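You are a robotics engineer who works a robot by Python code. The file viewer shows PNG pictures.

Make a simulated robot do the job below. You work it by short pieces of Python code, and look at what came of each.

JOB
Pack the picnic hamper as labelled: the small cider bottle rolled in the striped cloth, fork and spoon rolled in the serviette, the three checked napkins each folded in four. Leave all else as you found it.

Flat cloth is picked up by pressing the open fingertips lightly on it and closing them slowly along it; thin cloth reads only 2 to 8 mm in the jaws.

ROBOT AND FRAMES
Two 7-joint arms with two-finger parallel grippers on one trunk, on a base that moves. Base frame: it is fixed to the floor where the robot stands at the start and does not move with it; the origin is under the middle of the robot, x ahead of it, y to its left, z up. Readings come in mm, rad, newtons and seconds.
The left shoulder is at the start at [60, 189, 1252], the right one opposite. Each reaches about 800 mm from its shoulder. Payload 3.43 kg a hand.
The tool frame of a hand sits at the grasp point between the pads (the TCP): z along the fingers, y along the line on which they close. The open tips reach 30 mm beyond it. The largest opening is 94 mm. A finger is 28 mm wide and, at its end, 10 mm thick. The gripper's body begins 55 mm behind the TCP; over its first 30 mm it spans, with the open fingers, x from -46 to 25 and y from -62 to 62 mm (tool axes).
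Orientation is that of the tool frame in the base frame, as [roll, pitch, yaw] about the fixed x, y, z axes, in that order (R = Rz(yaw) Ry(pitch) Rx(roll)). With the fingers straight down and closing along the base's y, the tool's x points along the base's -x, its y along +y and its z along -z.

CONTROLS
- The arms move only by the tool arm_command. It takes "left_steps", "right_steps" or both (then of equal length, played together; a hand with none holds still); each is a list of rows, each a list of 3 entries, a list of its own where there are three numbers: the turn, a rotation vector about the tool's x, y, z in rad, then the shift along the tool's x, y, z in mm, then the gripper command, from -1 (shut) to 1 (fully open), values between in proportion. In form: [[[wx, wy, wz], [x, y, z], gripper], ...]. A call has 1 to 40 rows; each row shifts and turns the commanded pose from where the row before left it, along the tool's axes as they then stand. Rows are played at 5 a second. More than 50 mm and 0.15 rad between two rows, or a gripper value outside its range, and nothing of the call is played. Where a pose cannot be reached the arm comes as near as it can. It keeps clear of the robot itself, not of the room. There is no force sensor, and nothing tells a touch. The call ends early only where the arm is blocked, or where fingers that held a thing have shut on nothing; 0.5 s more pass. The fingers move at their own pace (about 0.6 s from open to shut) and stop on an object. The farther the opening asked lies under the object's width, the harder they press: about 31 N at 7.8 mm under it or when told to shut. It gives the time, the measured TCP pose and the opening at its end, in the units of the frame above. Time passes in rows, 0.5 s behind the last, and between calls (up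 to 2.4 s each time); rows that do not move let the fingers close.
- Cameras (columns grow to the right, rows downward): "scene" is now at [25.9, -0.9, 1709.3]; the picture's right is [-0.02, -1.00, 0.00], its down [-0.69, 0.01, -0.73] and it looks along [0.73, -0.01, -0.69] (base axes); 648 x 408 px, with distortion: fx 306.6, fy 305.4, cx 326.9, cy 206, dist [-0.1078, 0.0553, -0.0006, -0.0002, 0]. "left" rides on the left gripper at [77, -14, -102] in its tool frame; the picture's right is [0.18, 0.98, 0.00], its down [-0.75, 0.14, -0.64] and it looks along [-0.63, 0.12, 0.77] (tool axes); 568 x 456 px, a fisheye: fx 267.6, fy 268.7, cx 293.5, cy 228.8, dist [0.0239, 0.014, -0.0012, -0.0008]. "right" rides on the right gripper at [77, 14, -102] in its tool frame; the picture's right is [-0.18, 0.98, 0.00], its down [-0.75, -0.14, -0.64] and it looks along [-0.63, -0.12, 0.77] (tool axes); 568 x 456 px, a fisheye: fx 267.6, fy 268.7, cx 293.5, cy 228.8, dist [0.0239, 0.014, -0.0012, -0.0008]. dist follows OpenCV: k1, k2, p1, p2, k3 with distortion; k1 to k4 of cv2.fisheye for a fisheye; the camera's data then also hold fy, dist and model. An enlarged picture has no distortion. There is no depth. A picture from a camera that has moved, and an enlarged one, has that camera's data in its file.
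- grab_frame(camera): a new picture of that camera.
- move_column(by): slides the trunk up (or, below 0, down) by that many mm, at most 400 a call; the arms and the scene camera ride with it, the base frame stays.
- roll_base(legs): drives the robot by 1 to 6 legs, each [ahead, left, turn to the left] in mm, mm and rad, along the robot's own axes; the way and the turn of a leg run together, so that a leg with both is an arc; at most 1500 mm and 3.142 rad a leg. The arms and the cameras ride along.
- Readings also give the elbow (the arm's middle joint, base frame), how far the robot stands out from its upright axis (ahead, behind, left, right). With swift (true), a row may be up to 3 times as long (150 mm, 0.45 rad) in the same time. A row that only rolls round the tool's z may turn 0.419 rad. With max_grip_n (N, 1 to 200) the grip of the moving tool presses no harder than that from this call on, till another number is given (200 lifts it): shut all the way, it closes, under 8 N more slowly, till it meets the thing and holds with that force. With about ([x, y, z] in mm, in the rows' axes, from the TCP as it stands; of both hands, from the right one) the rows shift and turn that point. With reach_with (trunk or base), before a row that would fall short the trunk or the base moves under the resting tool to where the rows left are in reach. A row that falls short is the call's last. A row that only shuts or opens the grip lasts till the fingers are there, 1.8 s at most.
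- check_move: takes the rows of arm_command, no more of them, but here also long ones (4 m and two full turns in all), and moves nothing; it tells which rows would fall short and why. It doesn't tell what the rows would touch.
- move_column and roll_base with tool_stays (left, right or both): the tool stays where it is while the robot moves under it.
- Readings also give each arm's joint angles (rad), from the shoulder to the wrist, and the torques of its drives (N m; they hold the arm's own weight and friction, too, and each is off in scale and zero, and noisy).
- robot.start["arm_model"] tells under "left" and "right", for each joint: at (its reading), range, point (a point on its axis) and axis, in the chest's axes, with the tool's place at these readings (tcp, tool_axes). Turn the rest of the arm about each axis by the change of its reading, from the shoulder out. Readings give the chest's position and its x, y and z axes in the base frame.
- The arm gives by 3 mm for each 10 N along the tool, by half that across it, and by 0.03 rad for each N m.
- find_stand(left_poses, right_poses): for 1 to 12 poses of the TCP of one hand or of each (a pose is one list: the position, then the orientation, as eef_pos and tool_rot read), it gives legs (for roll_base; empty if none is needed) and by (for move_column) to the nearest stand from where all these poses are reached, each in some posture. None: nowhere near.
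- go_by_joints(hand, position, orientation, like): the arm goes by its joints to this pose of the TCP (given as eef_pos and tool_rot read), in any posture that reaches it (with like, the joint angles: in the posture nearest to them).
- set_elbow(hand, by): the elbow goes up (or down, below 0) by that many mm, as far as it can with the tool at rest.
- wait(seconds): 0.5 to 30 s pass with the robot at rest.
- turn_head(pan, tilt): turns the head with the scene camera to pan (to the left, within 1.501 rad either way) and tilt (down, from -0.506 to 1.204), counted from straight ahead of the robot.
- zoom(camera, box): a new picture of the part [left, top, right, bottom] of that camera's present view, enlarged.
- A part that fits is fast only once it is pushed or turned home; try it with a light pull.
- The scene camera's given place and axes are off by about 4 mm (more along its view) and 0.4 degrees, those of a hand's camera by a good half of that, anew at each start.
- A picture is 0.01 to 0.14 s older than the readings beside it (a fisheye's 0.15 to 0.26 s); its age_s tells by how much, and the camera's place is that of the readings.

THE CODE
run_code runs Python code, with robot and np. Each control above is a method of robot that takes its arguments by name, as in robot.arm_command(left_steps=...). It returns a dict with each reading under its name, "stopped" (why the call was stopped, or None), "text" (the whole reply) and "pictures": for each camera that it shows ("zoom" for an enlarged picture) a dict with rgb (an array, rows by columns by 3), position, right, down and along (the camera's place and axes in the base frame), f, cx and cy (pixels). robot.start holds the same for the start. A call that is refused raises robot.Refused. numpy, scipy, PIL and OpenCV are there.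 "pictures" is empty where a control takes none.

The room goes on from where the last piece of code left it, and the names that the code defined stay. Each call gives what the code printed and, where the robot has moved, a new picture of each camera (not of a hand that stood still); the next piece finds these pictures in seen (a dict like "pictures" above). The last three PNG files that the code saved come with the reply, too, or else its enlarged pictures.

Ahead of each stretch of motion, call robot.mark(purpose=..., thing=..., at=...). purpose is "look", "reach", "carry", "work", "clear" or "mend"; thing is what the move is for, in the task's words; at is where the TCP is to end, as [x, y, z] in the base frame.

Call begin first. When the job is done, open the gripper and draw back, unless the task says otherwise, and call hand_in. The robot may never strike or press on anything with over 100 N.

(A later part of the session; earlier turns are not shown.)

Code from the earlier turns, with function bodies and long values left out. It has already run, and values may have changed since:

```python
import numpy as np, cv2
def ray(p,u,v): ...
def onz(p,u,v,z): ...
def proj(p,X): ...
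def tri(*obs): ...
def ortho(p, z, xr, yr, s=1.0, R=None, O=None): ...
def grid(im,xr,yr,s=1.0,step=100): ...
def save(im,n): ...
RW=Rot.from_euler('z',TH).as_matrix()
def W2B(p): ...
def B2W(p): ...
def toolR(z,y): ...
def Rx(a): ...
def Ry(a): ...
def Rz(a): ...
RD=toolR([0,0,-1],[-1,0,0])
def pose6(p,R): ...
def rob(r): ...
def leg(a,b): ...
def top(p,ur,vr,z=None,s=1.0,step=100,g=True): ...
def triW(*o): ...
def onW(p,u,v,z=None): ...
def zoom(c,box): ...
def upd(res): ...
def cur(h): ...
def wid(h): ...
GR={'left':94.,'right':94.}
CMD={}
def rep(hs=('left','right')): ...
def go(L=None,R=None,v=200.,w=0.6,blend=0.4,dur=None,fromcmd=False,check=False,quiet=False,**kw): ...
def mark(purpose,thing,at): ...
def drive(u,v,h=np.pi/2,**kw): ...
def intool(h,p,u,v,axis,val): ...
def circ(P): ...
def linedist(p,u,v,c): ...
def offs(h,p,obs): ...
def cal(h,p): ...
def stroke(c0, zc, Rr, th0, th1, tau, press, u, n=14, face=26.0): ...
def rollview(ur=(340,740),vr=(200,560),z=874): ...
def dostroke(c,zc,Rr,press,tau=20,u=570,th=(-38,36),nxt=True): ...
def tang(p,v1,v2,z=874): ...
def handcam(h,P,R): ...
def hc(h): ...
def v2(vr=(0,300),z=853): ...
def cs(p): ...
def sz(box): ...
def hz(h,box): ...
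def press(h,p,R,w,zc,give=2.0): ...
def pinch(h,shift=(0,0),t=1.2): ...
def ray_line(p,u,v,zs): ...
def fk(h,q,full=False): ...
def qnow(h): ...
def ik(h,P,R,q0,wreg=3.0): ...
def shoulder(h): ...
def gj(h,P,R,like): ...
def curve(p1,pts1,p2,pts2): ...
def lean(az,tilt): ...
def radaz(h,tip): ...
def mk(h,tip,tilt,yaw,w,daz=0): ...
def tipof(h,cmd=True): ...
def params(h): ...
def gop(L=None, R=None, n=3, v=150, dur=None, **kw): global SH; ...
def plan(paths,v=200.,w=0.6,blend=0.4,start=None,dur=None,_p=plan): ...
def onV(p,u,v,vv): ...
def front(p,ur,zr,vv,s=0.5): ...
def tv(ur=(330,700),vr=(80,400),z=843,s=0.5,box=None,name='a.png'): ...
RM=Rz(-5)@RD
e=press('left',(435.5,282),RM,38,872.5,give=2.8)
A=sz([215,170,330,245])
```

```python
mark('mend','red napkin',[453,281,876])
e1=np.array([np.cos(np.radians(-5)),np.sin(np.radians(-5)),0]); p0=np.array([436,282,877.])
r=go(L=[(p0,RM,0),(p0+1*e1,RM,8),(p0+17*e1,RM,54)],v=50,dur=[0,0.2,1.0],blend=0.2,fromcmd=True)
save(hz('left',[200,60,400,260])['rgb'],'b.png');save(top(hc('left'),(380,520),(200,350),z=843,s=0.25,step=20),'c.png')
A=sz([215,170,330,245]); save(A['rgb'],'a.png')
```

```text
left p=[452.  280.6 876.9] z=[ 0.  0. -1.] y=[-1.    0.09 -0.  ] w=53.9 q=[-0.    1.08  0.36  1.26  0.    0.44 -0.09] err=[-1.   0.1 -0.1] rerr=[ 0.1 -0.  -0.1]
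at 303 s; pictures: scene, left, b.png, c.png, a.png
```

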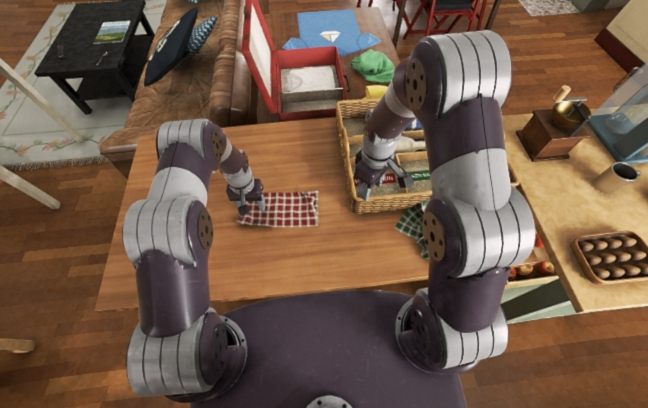

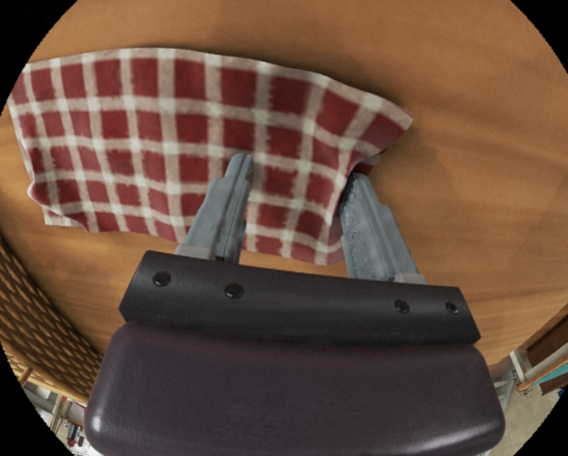

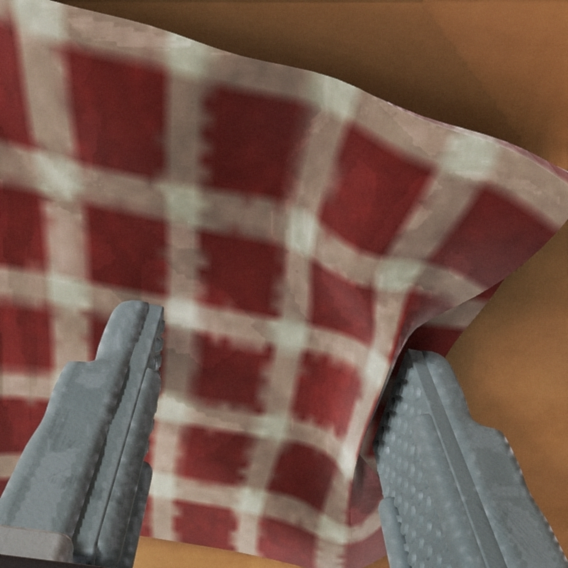

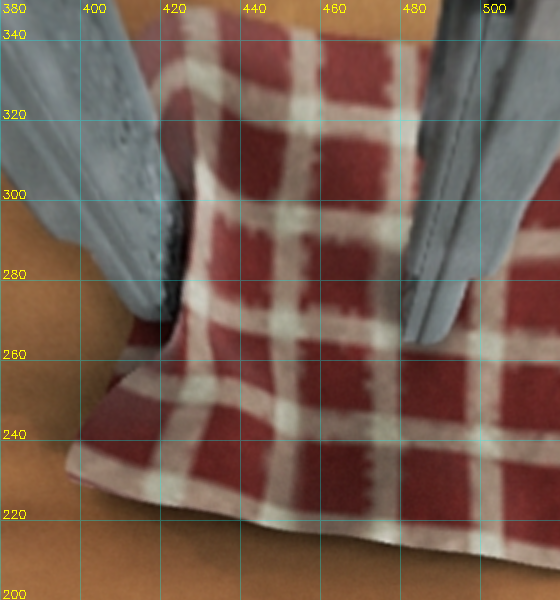

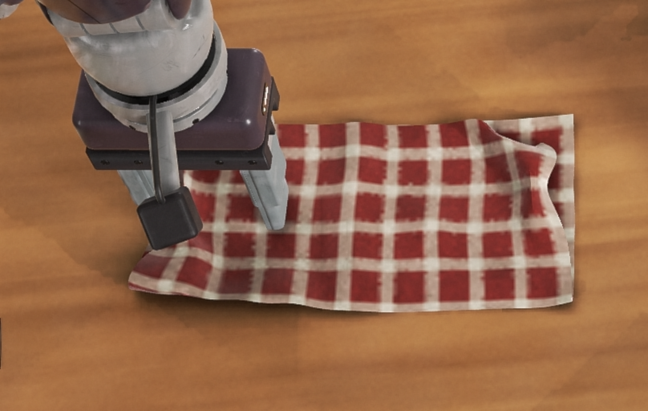

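```python
p1=np.array([453,280.5,869.5])
r=go(L=[(p1,RM,54)],v=25,blend=0.2,fromcmd=True)
mark('work','red napkin',p1+25*e1)
r=go(L=[(p1+2*e1,RM,42),(p1+24*e1,RM,0),(p1+24*e1,RM,0)],dur=[0.4,1.8,0.4],blend=0.2,fromcmd=True)
save(hz('left',[200,60,400,260])['rgb'],'b.png')
A=sz([215,170,330,245]); save(A['rgb'],'a.png')
```

```text
left p=[451.9 280.8 873.2] z=[ 0.  0. -1.] y=[-1.    0.09 -0.  ] w=53.9 q=[ 0.    1.1   0.35  1.25  0.01  0.44 -0.1 ] err=[-1.1  0.3  3.7] rerr=[ 0.2 -0.2 -0.1]
left p=[474.9 279.5 873. ] z=[ 0.    0.01 -1.  ] y=[-1.    0.09  0.  ] w=3.3 q=[-0.05  1.09  0.36  1.25  0.    0.43 -0.05] err=[-2.1  1.1  3.5] rerr=[ 0.4 -0.  -0.3]
at 307 s; pictures: scene, left, b.png, a.png
```

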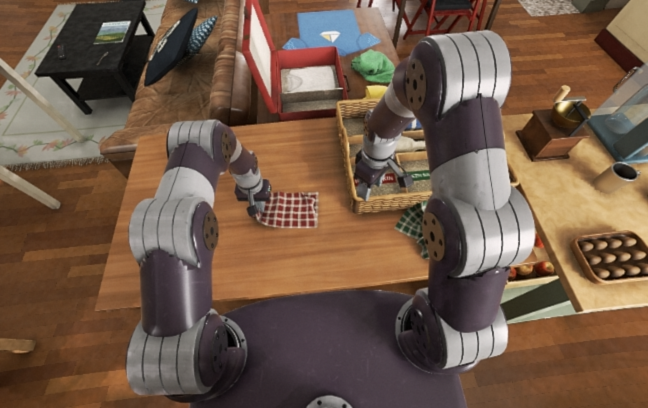

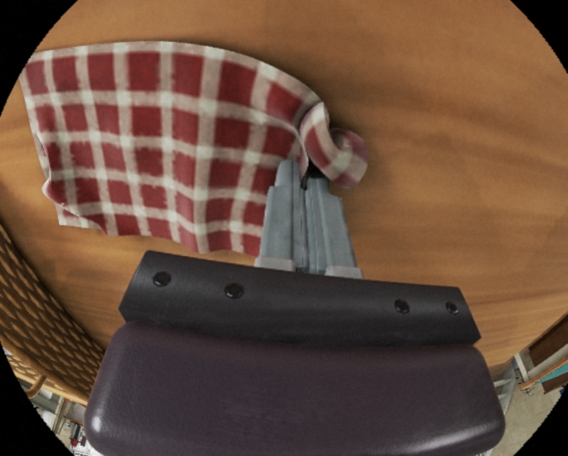

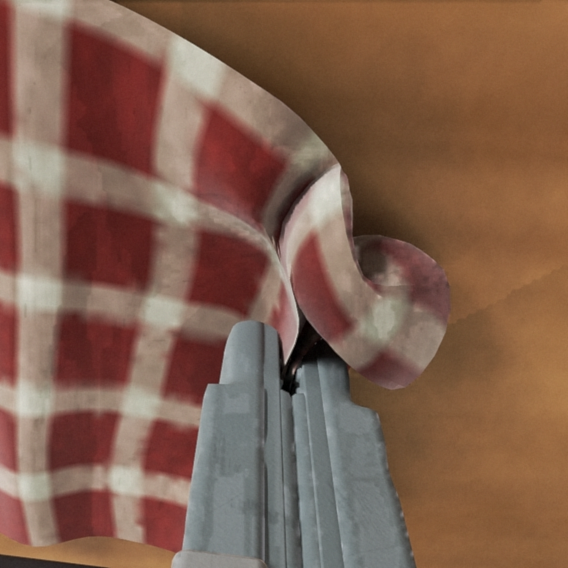

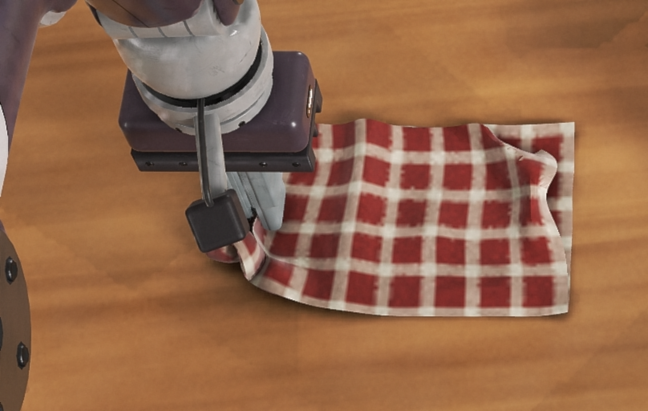

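```python
CMD['left']=cur('left'); GR['left']=0
mark('carry','red napkin',[520,275,1010])
r=go(L=[([482,279,915],RM,0),([520,275,985],RM,0)],v=[50,80],fromcmd=True)
save(hz('left',[170,40,430,300])['rgb'],'b.png')
A=sz([215,160,335,245]); save(A['rgb'],'a.png'); save(hz('right',[350,150,520,320])['rgb'],'c.png')
```

```text
left p=[520.7 274.7 982.3] z=[ 0. -0. -1.] y=[-1.    0.09 -0.  ] w=3.1 q=[-0.16  0.8   0.34  1.43  0.    0.57  0.06] err=[ 0.7 -0.3 -2.7] rerr=[-0.2 -0.1  0.1]
at 310 s; pictures: scene, left, b.png, a.png, c.png
```

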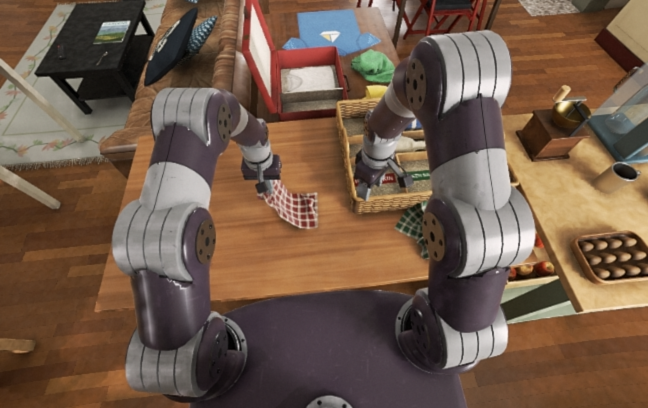

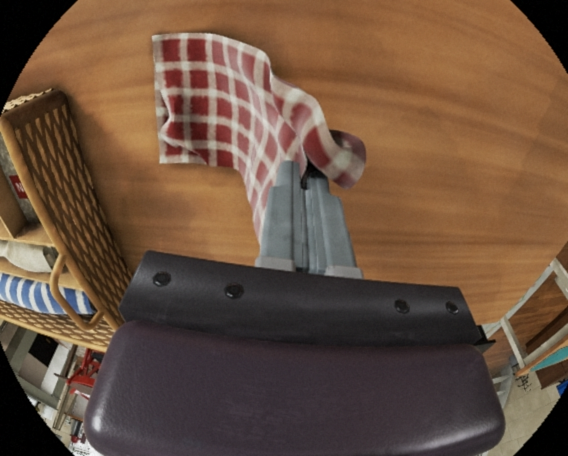

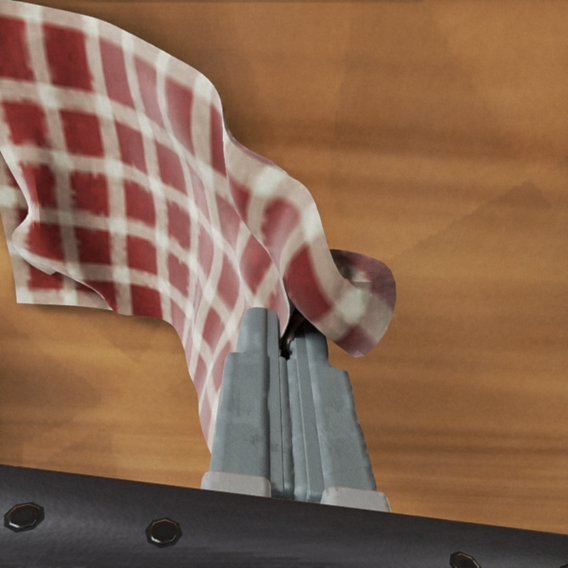

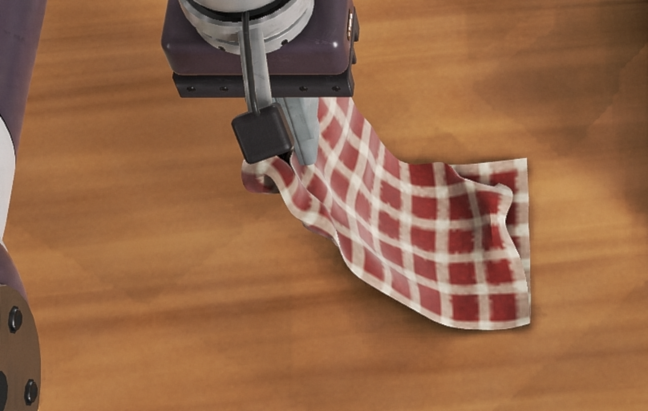

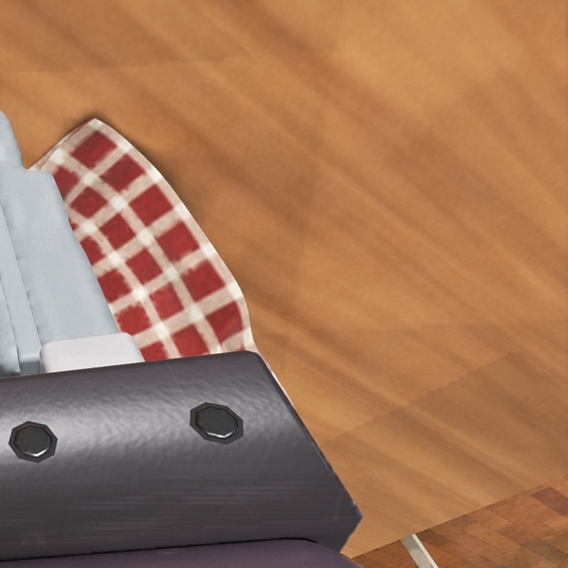

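```python
CMD['left']=cur('left')
mark('carry','red napkin',[800,325,1070])
wp=[([565,262,1070],Rz(-3)@RD,0),([545,225,1165],Rx(4)@RD,0)]
go(L=wp,check=True,fromcmd=True)
r=go(L=wp,v=[100,120],fromcmd=True)
```

```text
8 rows; every row is in reach
left p=[ 545.   225.9 1164.9] z=[-0.    0.07 -1.  ] y=[-1.  0.  0.] w=3.1 q=[-0.24  0.3   0.26  1.71 -0.03  0.8   0.26] err=[ 0.   0.9 -0.1] rerr=[ 0.   0.2 -0.1]
at 313 s; pictures: scene, left
```

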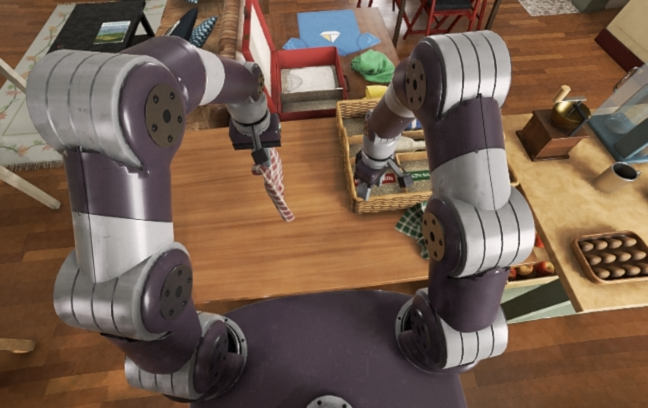

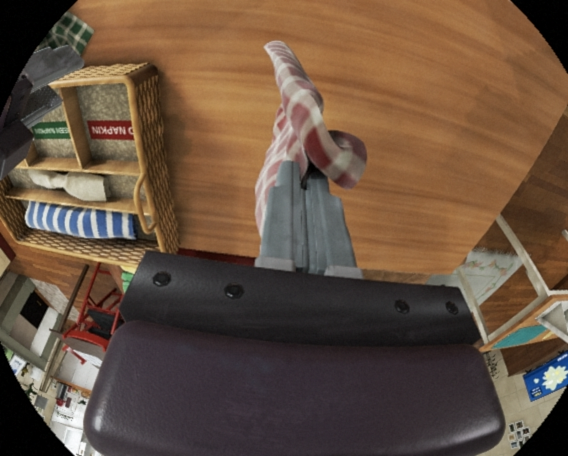

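```python
save(hz('left',[170,40,430,300])['rgb'],'b.png')
A=sz([225,130,345,235]); save(A['rgb'],'a.png')
```

```text
at 313 s; pictures: b.png, a.png
```

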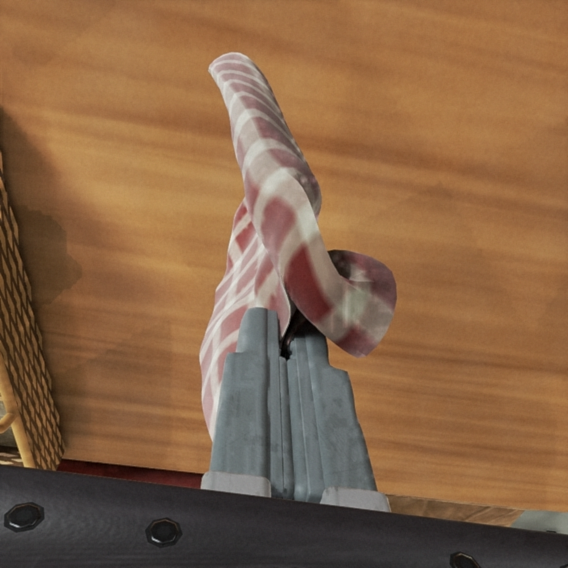

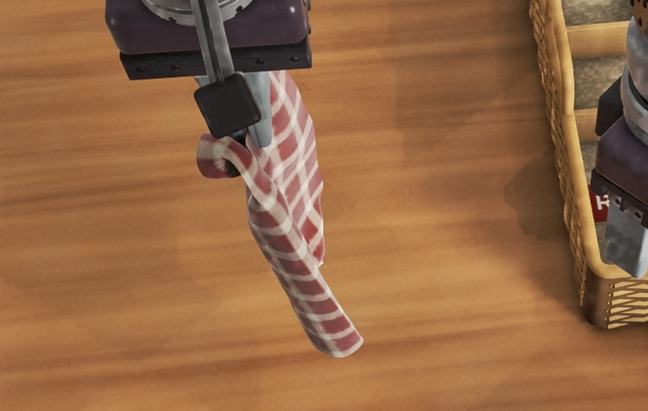

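```python
mark('mend','red napkin',[590,160,872])
r=drive(640,-410); rep()
for h in ('left','right'): CMD[h]=cur(h)
Lp=[(585,-20,1075,0,-70,0,0),(590,-28,1040,0,-90,0,0),(590,-10,1000,0,-90,0,0),(590,60,925,3,-90,0,0),(590,125,875,5,-90,0,0),(590,152,852,0,-90,0,0)]
gop(L=Lp,check=True,n=1)
```

```text
robot [ 641.297 -409.011    1.563]
left p=[ 550.6   47.1 1164.3] z=[-0.    0.07 -1.  ] y=[-1.    0.01  0.  ] w=3.1 q=[-0.24  0.31  0.26  1.71 -0.02  0.8   0.25]
right p=[ 795.    19.  1050.4] z=[-0.01  0.   -1.  ] y=[-0.72 -0.7   0.  ] w=45.8 q=[-0.1   0.52  0.25  1.89  0.01  0.48 -0.68]
24 rows; every row is in reach
at 316 s; pictures: scene, right, left
```

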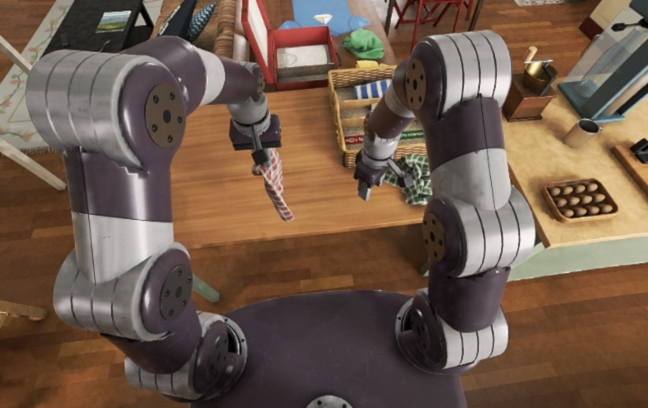

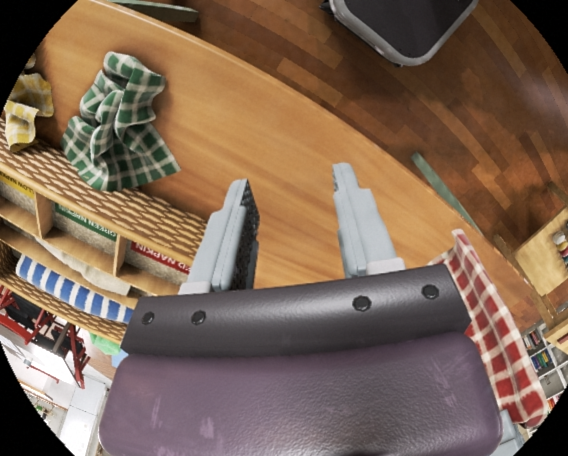

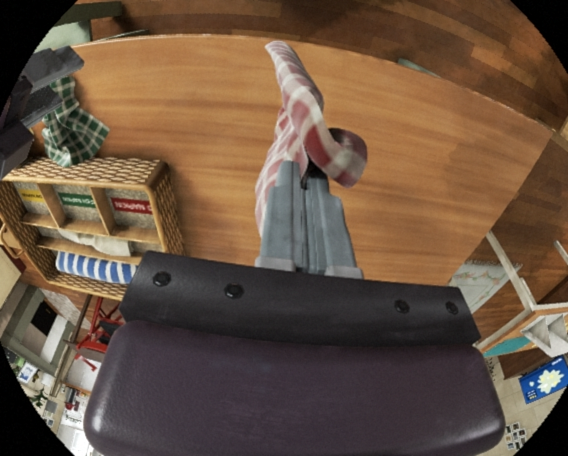

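```python
Lp=[(585,-25,1075,0,-70,0,0),(590,-32,1000,0,-90,0,0),(590,5,985,0,-90,0,0),(590,65,962,0,-90,0,0),(590,120,915,0,-90,0,0),(590,148,872,0,-90,0,0),(590,156,852,0,-90,0,0)]
r=gop(L=Lp,n=1,v=[150,110,80,90,90,70,40],w=0.68)
A=tv(ur=(470,720),vr=(-70,230),s=0.4); save(top(hc('left'),(470,720),(-70,230),z=843,s=0.4,step=50),'c.png')
```

```text
left p=[590.5 156.6 881.7] z=[-0.  0. -1.] y=[-0.  1.  0.] w=3.1 q=[-0.26  1.31  0.2   0.9   0.    0.72 -1.3 ] err=[ 0.5  0.6 -0.3] rerr=[0.1 0.  0.1]
at 323 s; pictures: scene, left, a.png, c.png
```

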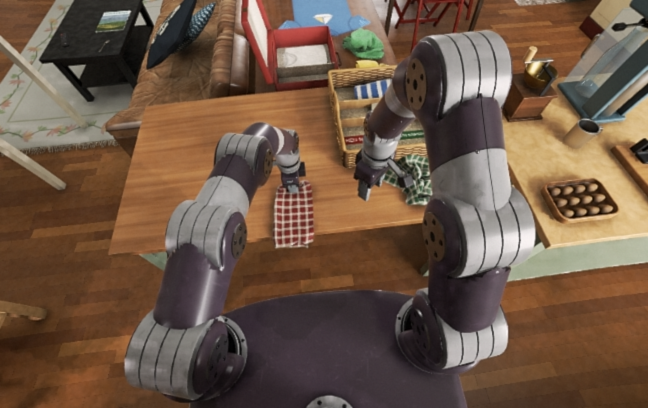

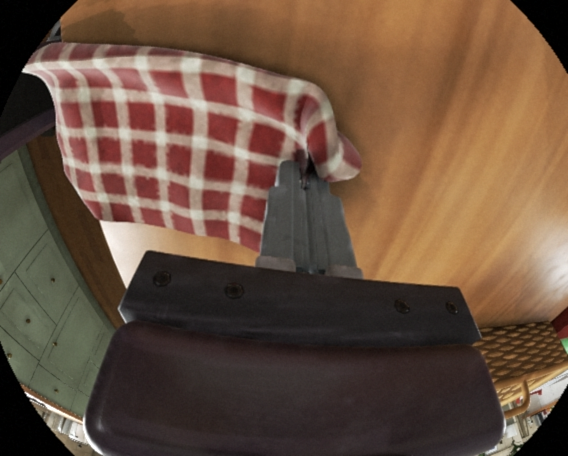

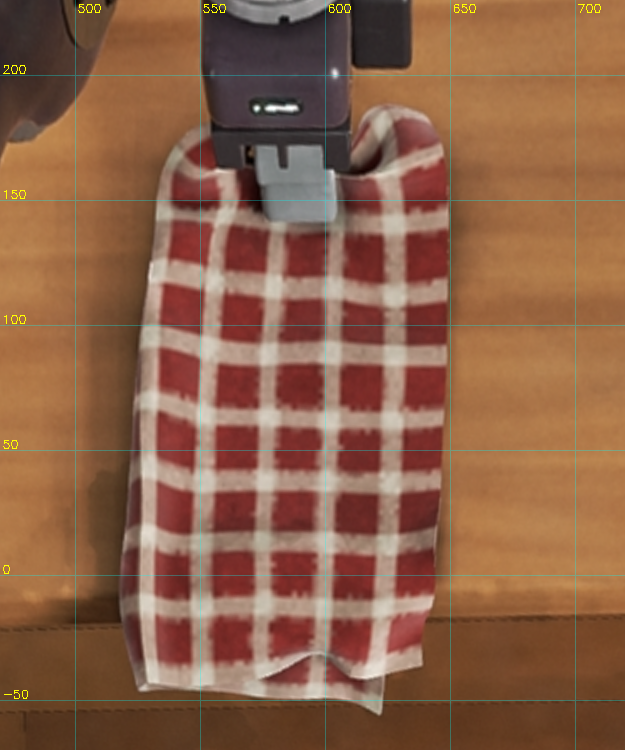

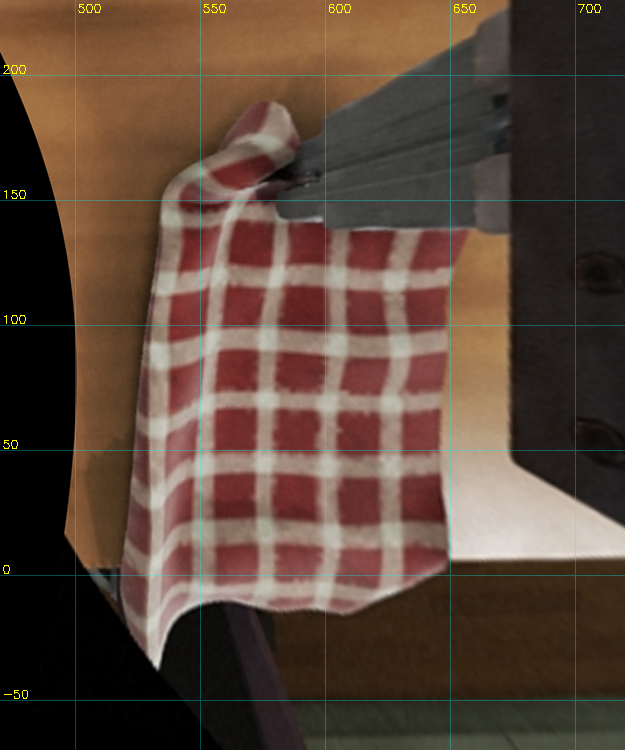

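```python
SH={h:shoulder(h) for h in ('left','right')}
def Qwp(h,Q,tilt,az,yaw,w,wq=None):
    R=lean(az,tilt)@Rz(yaw)@RD; n=R[:,1]*np.sign(R[2,1]); tip=np.array(Q,float)+n*(w if wq is None else wq)/2
    return (*tip,tilt,yaw,w,(az-radaz(h,tip)+180)%360-180)
U0=590
Rp=[(720,-10,965,40,80,60,0),(630,-30,905,52,90,66,-12),Qwp('right',(U0,-50,815),55,96,90,66),Qwp('right',(U0,-5,798),55,96,90,66),Qwp('right',(U0,-4,846),55,96,90,66)]
print(np.round(Rp,1))
gop(R=Rp,check=True,n=2)
for w_ in Rp[2:]:
    P,R_,_=mk('right',w_[:3],w_[3],w_[4],w_[5],w_[6]); q,e=ik('right',P,R_,np.array([-0.9,0.6,1.0,1.8,-0.7,-1.0,-0.5])); print(q.round(2),round(e,2),np.array(fk('right',q,True)[2])[[3,5]].round(0).tolist())
```

```text
[[720.  -10.  965.   40.   80.   60.    0. ]
 [630.  -30.  905.   52.   90.   66.  -12. ]
 [591.5 -30.9 841.9  55.   90.   66.  -31. ]
 [591.5  14.1 824.9  55.   90.   66.  -27.5]
 [591.5  15.1 872.9  55.   90.   66.  -27.4]]
20 rows; every row is in reach
[-1.05  1.1   0.76  1.53  0.83 -1.11 -1.25] 0.18 [[586.0, -207.0, 1248.0], [612.0, -222.0, 977.0]]
[-0.91  1.17  0.7   1.42  0.73 -1.07 -1.34] 0.18 [[606.0, -172.0, 1232.0], [612.0, -177.0, 960.0]]
[-0.91  0.99  0.73  1.56  0.74 -1.06 -1.35] 0.17 [[608.0, -173.0, 1280.0], [612.0, -176.0, 1008.0]]
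at 323 s; pictures: scene
```

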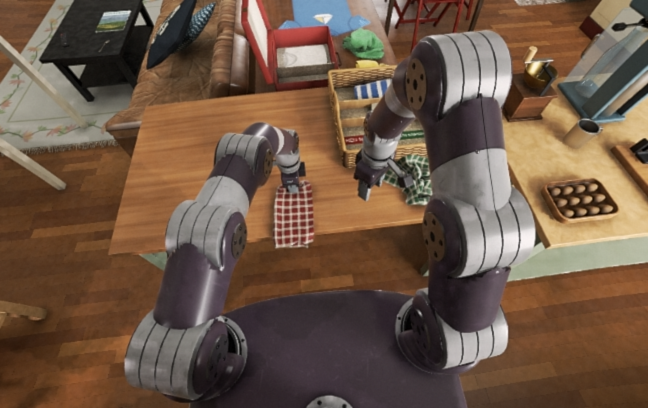

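```python
Lp=[(590,173,850,0,-90,0,0),(590,168,840.5,0,-90,0,0),(590,169,840.5,0,-90,9,0),(590,198,840.5,0,-90,62,0),(590,198,840.5,0,-90,62,0),(588,192,885,0,-90,62,0),(470,120,990,0,-90,50,0)]
gop(L=Lp,check=True,n=1)
r=gop(L=Lp,n=1,v=[40,30,30,30,30,80,170],dur=[0,0,0.2,1.6,0.2,0,0],blend=0.2)
A=tv(ur=(470,720),vr=(-70,260),s=0.4)
```

```text
13 rows; every row is in reach
left p=[ 469.7  118.1 1019.8] z=[ 0.  0. -1.] y=[0. 1. 0.] w=49.9 q=[-0.03  0.88  0.04  1.56 -0.    0.65 -1.53] err=[-0.3 -1.9 -0.2] rerr=[ 0.2 -0.  -0. ]
at 328 s; pictures: scene, left, a.png
```

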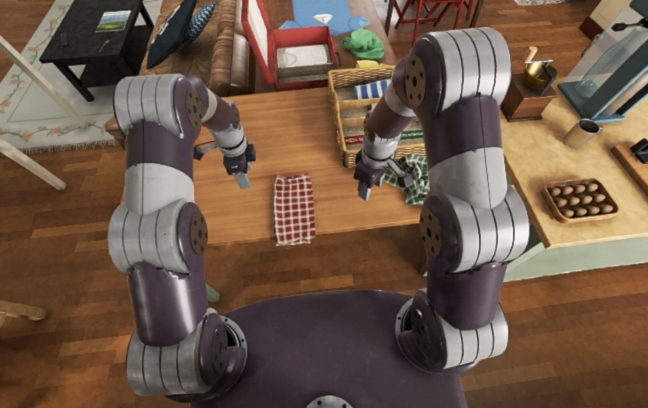

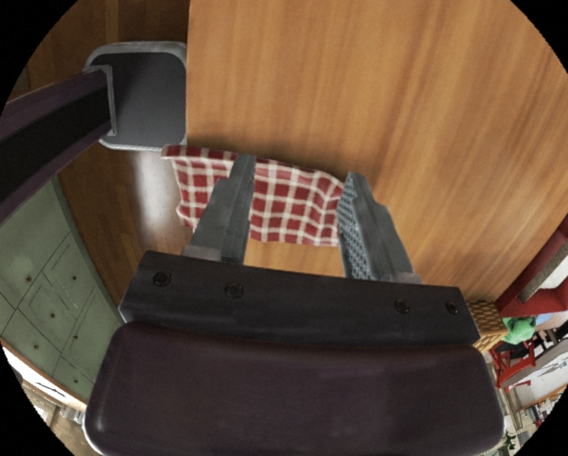

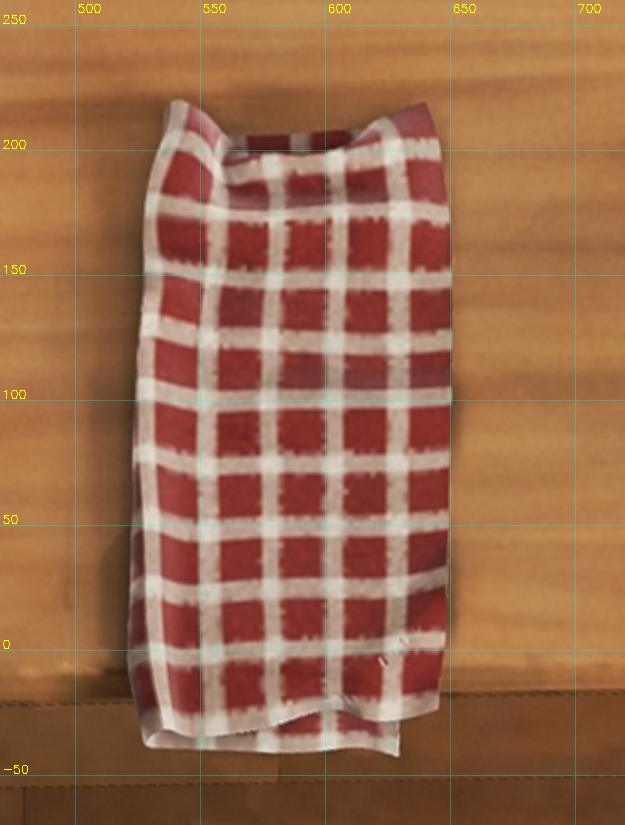

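```python
mark('reach','red napkin',[590,-15,862])
SH={h:shoulder(h) for h in ('left','right')}
Rp=[(720,-15,965,40,80,60,0),(630,-35,905,52,90,66,-12),Qwp('right',(588,-56,822),55,96,90,66)]
r=gop(R=Rp,n=2,v=[170,150,100])
Bz=hz('right',[170,90,420,290]); save(Bz['rgb'],'b.png'); C=hz('left',[140,120,280,260]); save(C['rgb'],'c.png')
```

```text
right p=[592.6 -61.6 865.8] z=[-0.08  0.82 -0.57] y=[-0.04 -0.58 -0.82] w=65.8 q=[-1.08  1.3   0.35  1.84  0.83 -1.18 -1.17] err=[ 0.6 -0.3 -0.3] rerr=[ 0.2 -0.2 -0.1]
at 334 s; pictures: scene, right, b.png, c.png
```

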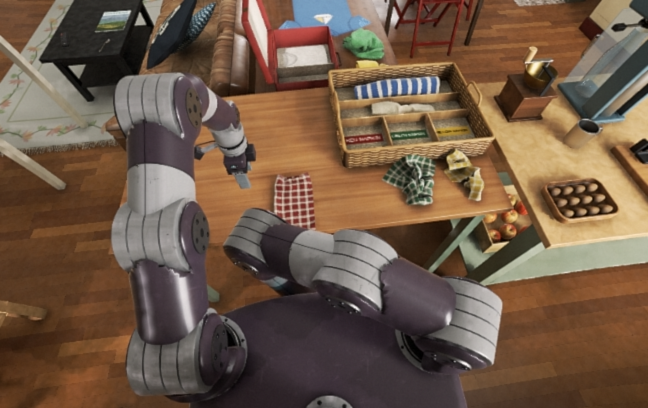

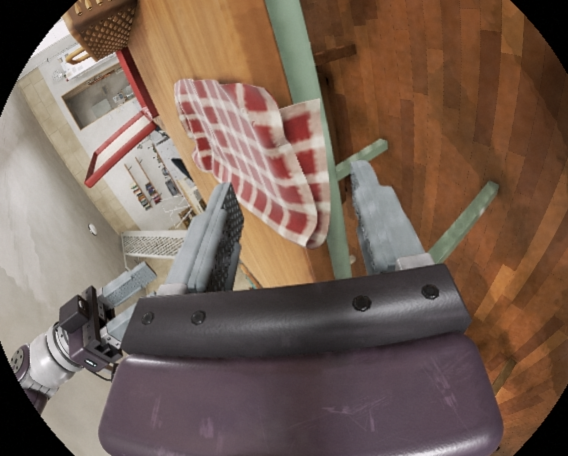

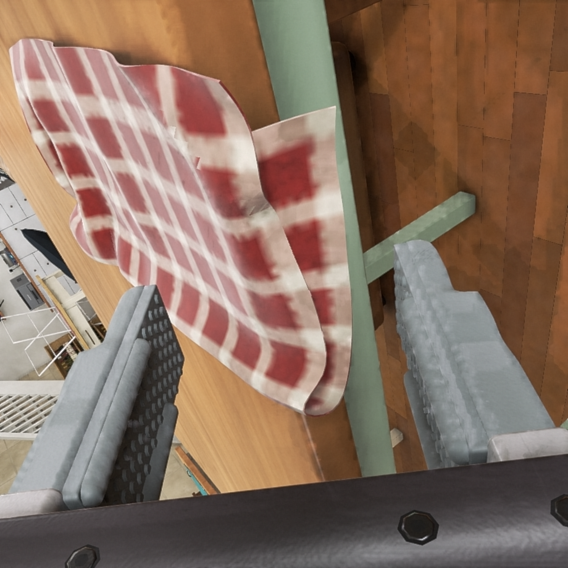

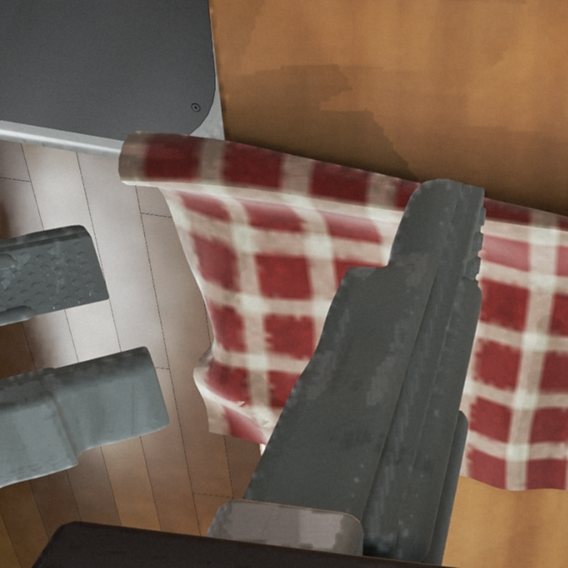

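```python
def onU(p,u,v,uu):
    o,d=ray(p,u,v);o=B2W(o);d=RW.T@d;return o+d*(uu-o[0])/d[0]
def Apx(u,v,z=843): return tuple(proj(A,W2B([u,v,z]))[0])
Bedge=[(335,106),(337,160),(345,215),(351,290),(350,350),(343,395),(330,413)]
Tedge=[(220,81),(250,125),(262,190),(300,270),(322,330),(325,370),(305,405)]
print('B'); curve(A,[Apx(629,-42),Apx(605,-39),Apx(588,-40),Apx(570,-40),Apx(545,-39)],Bz,Bedge)
print('T'); curve(A,[Apx(645,-23),Apx(620,-28),Apx(600,-23),Apx(585,-27),Apx(560,-34)],Bz,Tedge)
print('table top edge',onW(Bz,303,415,841),onW(Bz,325,480,841),onW(Bz,190,0,841))
print('table by left',onW(C,213,20,841),onW(C,222,120,841),onW(C,262,470,841))
```

```text
B
(np.float64(379.5413402211443), np.float64(340.2381120620567)) [629. -28. 809.] [0.1, 0.1]
(np.float64(348.078168487559), np.float64(339.72956257497)) [603. -24. 809.] [0.1, 0.1]
(np.float64(326.03474389991993), np.float64(343.13362191837365)) [586. -26. 811.] [0.0, 0.0]
(np.float64(302.554379636373), np.float64(345.4683827044258)) [568. -27. 814.] [0.1, 0.1]
(np.float64(269.815622539754), np.float64(347.5072994949093)) [543. -30. 822.] [0.1, 0.1]
T
(np.float64(398.12705308830317), np.float64(315.58244429478276)) [645. -20. 837.] [0.1, 0.1]
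(np.float64(366.49214796145276), np.float64(324.66336188966926)) [620. -25. 837.] [0.1, 0.1]
(np.float64(340.2525475868263), np.float64(321.28397585693426)) [599. -17. 829.] [0.1, 0.1]
(np.float64(321.1814576054845), np.float64(327.9414295667276)) [584. -20. 827.] [0.2, 0.2]
(np.float64(289.1567060293348), np.float64(339.5280537880762)) [559. -28. 830.] [0.0, 0.0]
table top edge [517.456 -17.654 841.   ] [470.634 -20.328 841.   ] [665.007 -23.456 841.   ]
table by left [487.931  -1.062 841.   ] [517.633  -1.069 841.   ] [665.345   2.347 841.   ]
at 334 s; pictures: none, as the robot has not moved
```

```python
mark('reach','red napkin',[592,-15,862])
Qs=[(-45,793),(-8,791),(-9,803),(-18,819),(-22,835),(-17,849),(2,850)]
Rp=[Qwp('right',(589,v,z),55,96,90,w_) for (v,z),w_ in zip(Qs,[78,80,80,74,62,50,40])]
gop(R=Rp,check=True,n=1)
r=gop(R=Rp,n=1,v=[70,60,40,40,40,40,35],blend=0.2)
Bz=hz('right',[170,70,420,290]); save(Bz['rgb'],'b.png'); C=hz('left',[130,120,280,270]); save(C['rgb'],'c.png')
```

```text
7 rows; every row is in reach
right p=[593.2 -11.2 883.4] z=[-0.09  0.81 -0.57] y=[-0.04 -0.58 -0.81] w=39.4 q=[-0.92  1.23  0.32  1.83  0.71 -1.14 -1.28] err=[ 0.8 -0.3 -0.1] rerr=[-0.1  0.1  0.2]
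at 337 s; pictures: scene, right, b.png, c.png
```

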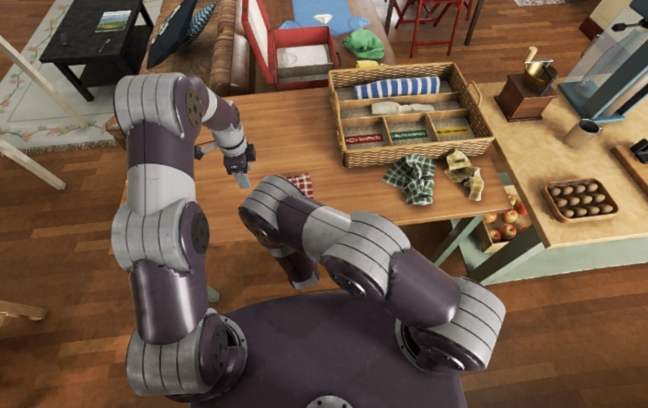

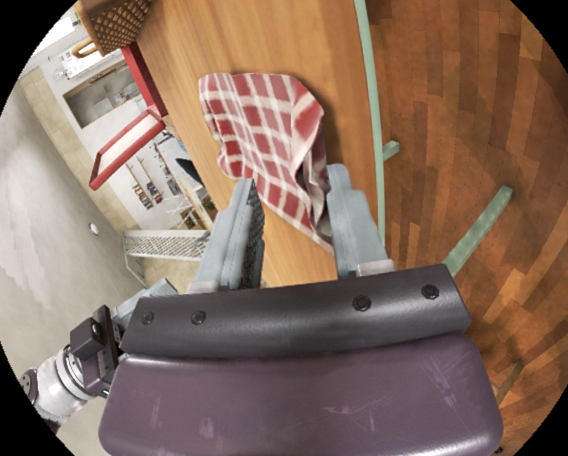

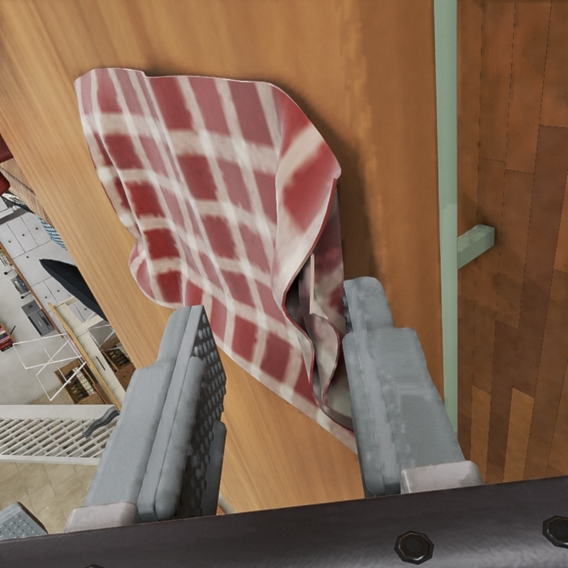

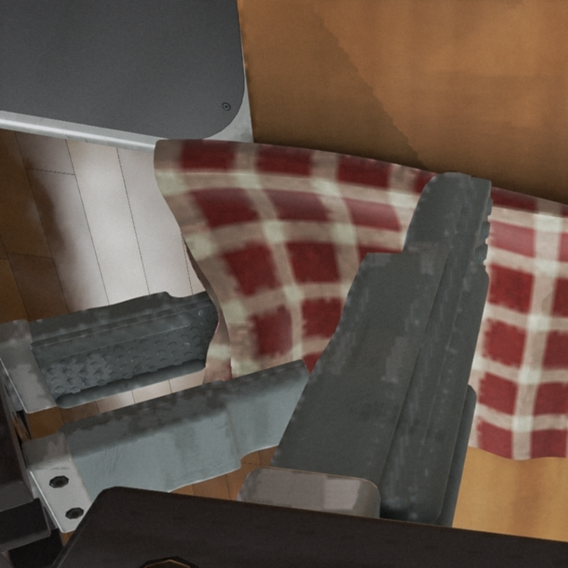

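```python
P,R_=cur('right'); w_=wid('right')/2
def drawpad(p,h,im=None):
    P,R_=cur(h); w_=wid(h)/2; im=p['rgb'].copy() if im is None else im
    for s in (-1,1):
        pts=[P+R_@np.array([x,s*w_,z]) for x,z in [(-14,0),(-14,30),(14,30),(14,0),(-14,0),(-14,15),(14,15)]]
        uv=proj(p,[W2B(x) for x in pts]).astype(int); cv2.polylines(im,[uv],False,(0,255,255) if s>0 else (255,255,0),1)
    return im
save(drawpad(C,'right'),'c.png')
Bz=hz('right',[270,110,370,260]); save(drawpad(Bz,'right'),'b.png')
```

```text
at 337 s; pictures: c.png, b.png
```

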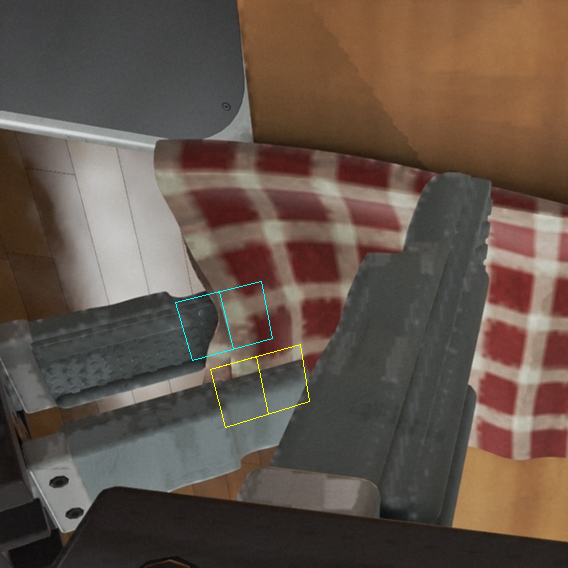

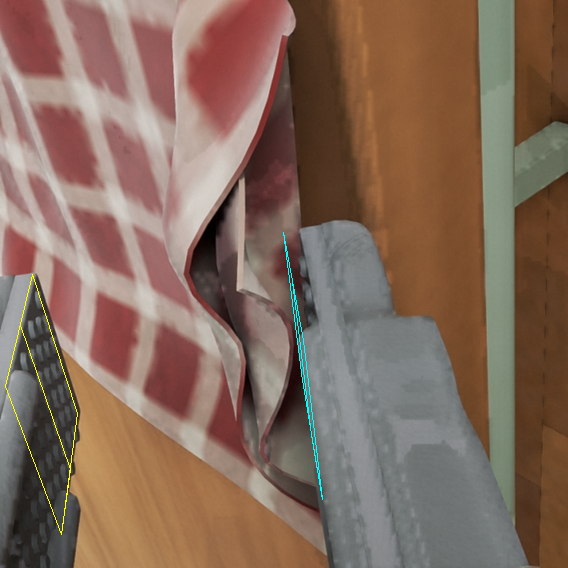

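```python
Rp=[Qwp('right',(589,3,850),55,96,90,12),Qwp('right',(589,3,850),55,96,90,0,3),Qwp('right',(589,3,850),55,96,90,0,3)]
r=gop(R=Rp,n=1,dur=[1.0,0.4,0.4],blend=0.2,max_grip_n=200)
mark('carry','red napkin',[858,325,880])
r=gop(R=[(592,25,895,48,90,0,-22)],n=2,v=60)
Bz=hz('right',[170,50,420,290]); save(Bz['rgb'],'b.png'); C=hz('left',[130,120,330,290]); save(C['rgb'],'c.png')
```

```text
right p=[592.  -20.4 868. ] z=[-0.08  0.82 -0.57] y=[-0.04 -0.58 -0.82] w=2.6 q=[-0.95  1.28  0.33  1.79  0.74 -1.14 -1.26] err=[ 0.4  0.1 -0.4] rerr=[ 0.1 -0.5  0.1]
right p=[596.    2.7 914.1] z=[-0.14  0.73 -0.67] y=[-0.05 -0.68 -0.73] w=2.6 q=[-0.81  1.07  0.31  1.94  0.55 -0.99 -1.27] err=[-0.1 -0.3 -1. ] rerr=[ 0.1 -0.2  0.2]
at 341 s; pictures: scene, right, b.png, c.png
```

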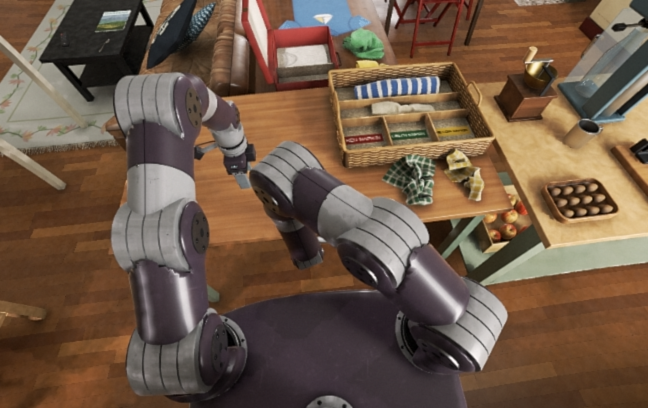

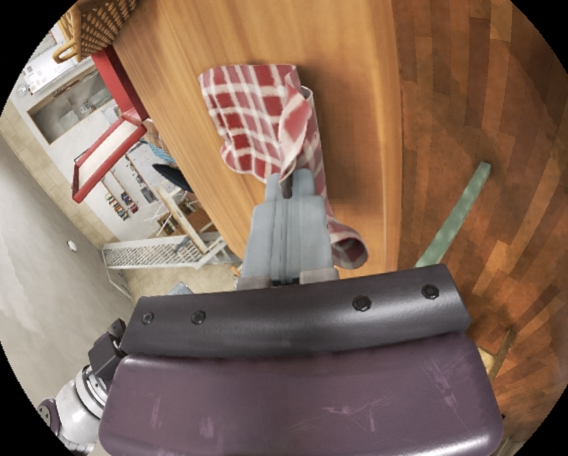

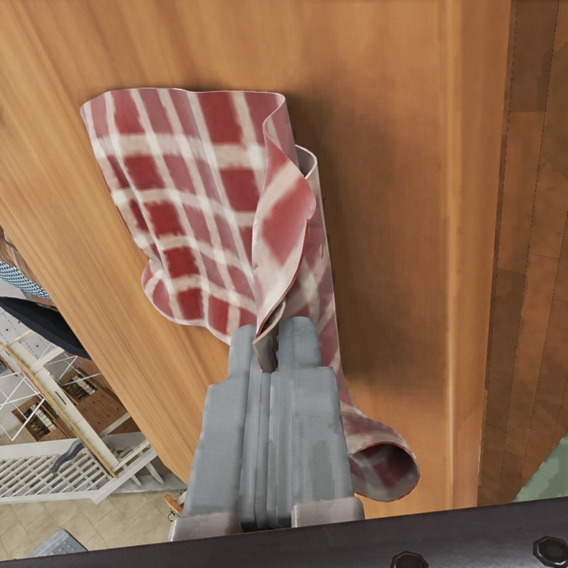

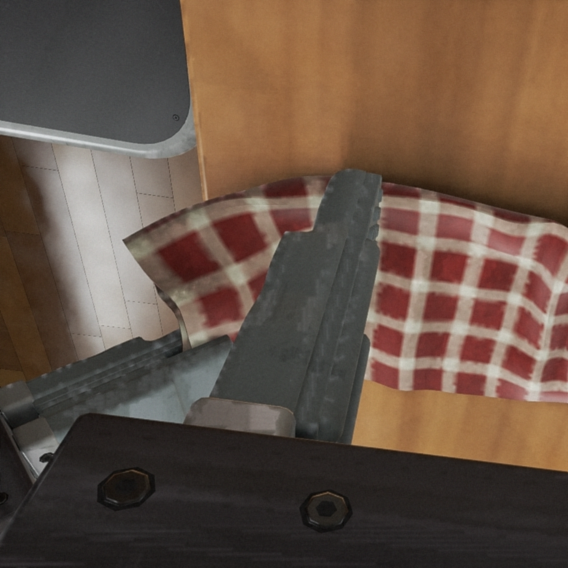

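```python
Rp=[(630,70,960,40,90,0,0),(700,110,1050,20,90,0,0),(770,85,1195,14,90,0,0)]
gop(R=Rp,check=True,n=2)
r=gop(R=Rp,n=2,v=[90,120,140])
A=sz([330,110,450,215]); save(A['rgb'],'a.png'); save(hz('right',[170,0,420,290])['rgb'],'b.png')
```

```text
15 rows; every row is in reach
right p=[ 771.2   77.3 1224.1] z=[-0.03  0.24 -0.97] y=[-0.01 -0.97 -0.24] w=2.4 q=[-0.15  0.4  -0.15  1.91 -0.01  0.74 -1.42] err=[ 0.2 -0.6 -0. ] rerr=[ 0.3 -0.2 -0.2]
at 346 s; pictures: scene, right, a.png, b.png
```

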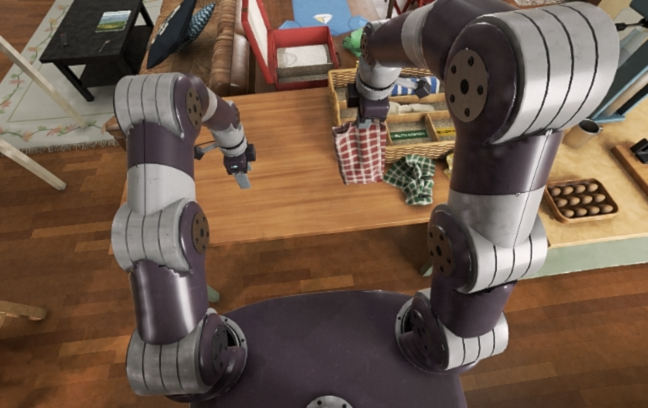

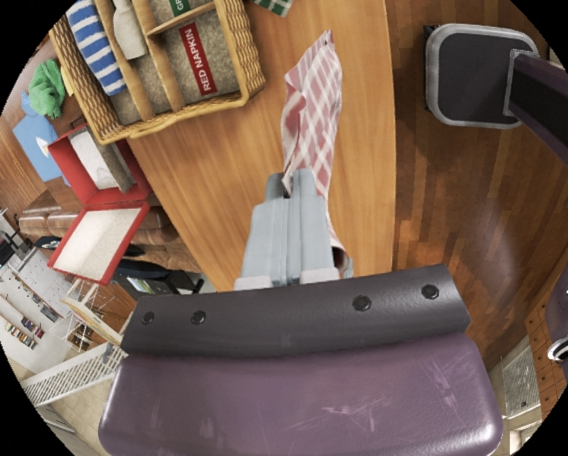

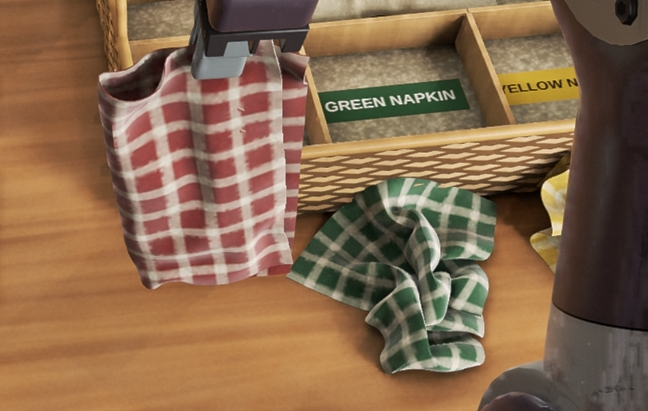

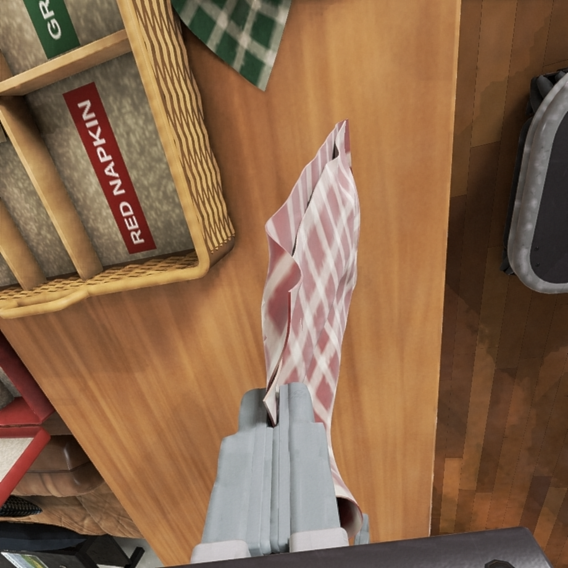

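```python
r=drive(715,-135); rep()
for h in ('left','right'): CMD[h]=cur(h)
save(top(hc('right'),(740,1000),(200,460),z=888,s=0.5,step=50),'c.png'); save(hz('right',[170,0,420,290])['rgb'],'b.png')
```

```text
robot [ 718.654 -133.752    1.568]
left p=[ 540.8  392.2 1019.1] z=[-0.  0. -1.] y=[-0.01  1.    0.  ] w=49.9 q=[-0.03  0.92 -0.03  1.6  -0.    0.65 -1.53]
right p=[ 842.4  354.3 1223. ] z=[-0.03  0.24 -0.97] y=[ 0.   -0.97 -0.24] w=2.4 q=[-0.15  0.4  -0.15  1.9  -0.01  0.74 -1.42]
at 350 s; pictures: scene, right, left, c.png, b.png
```

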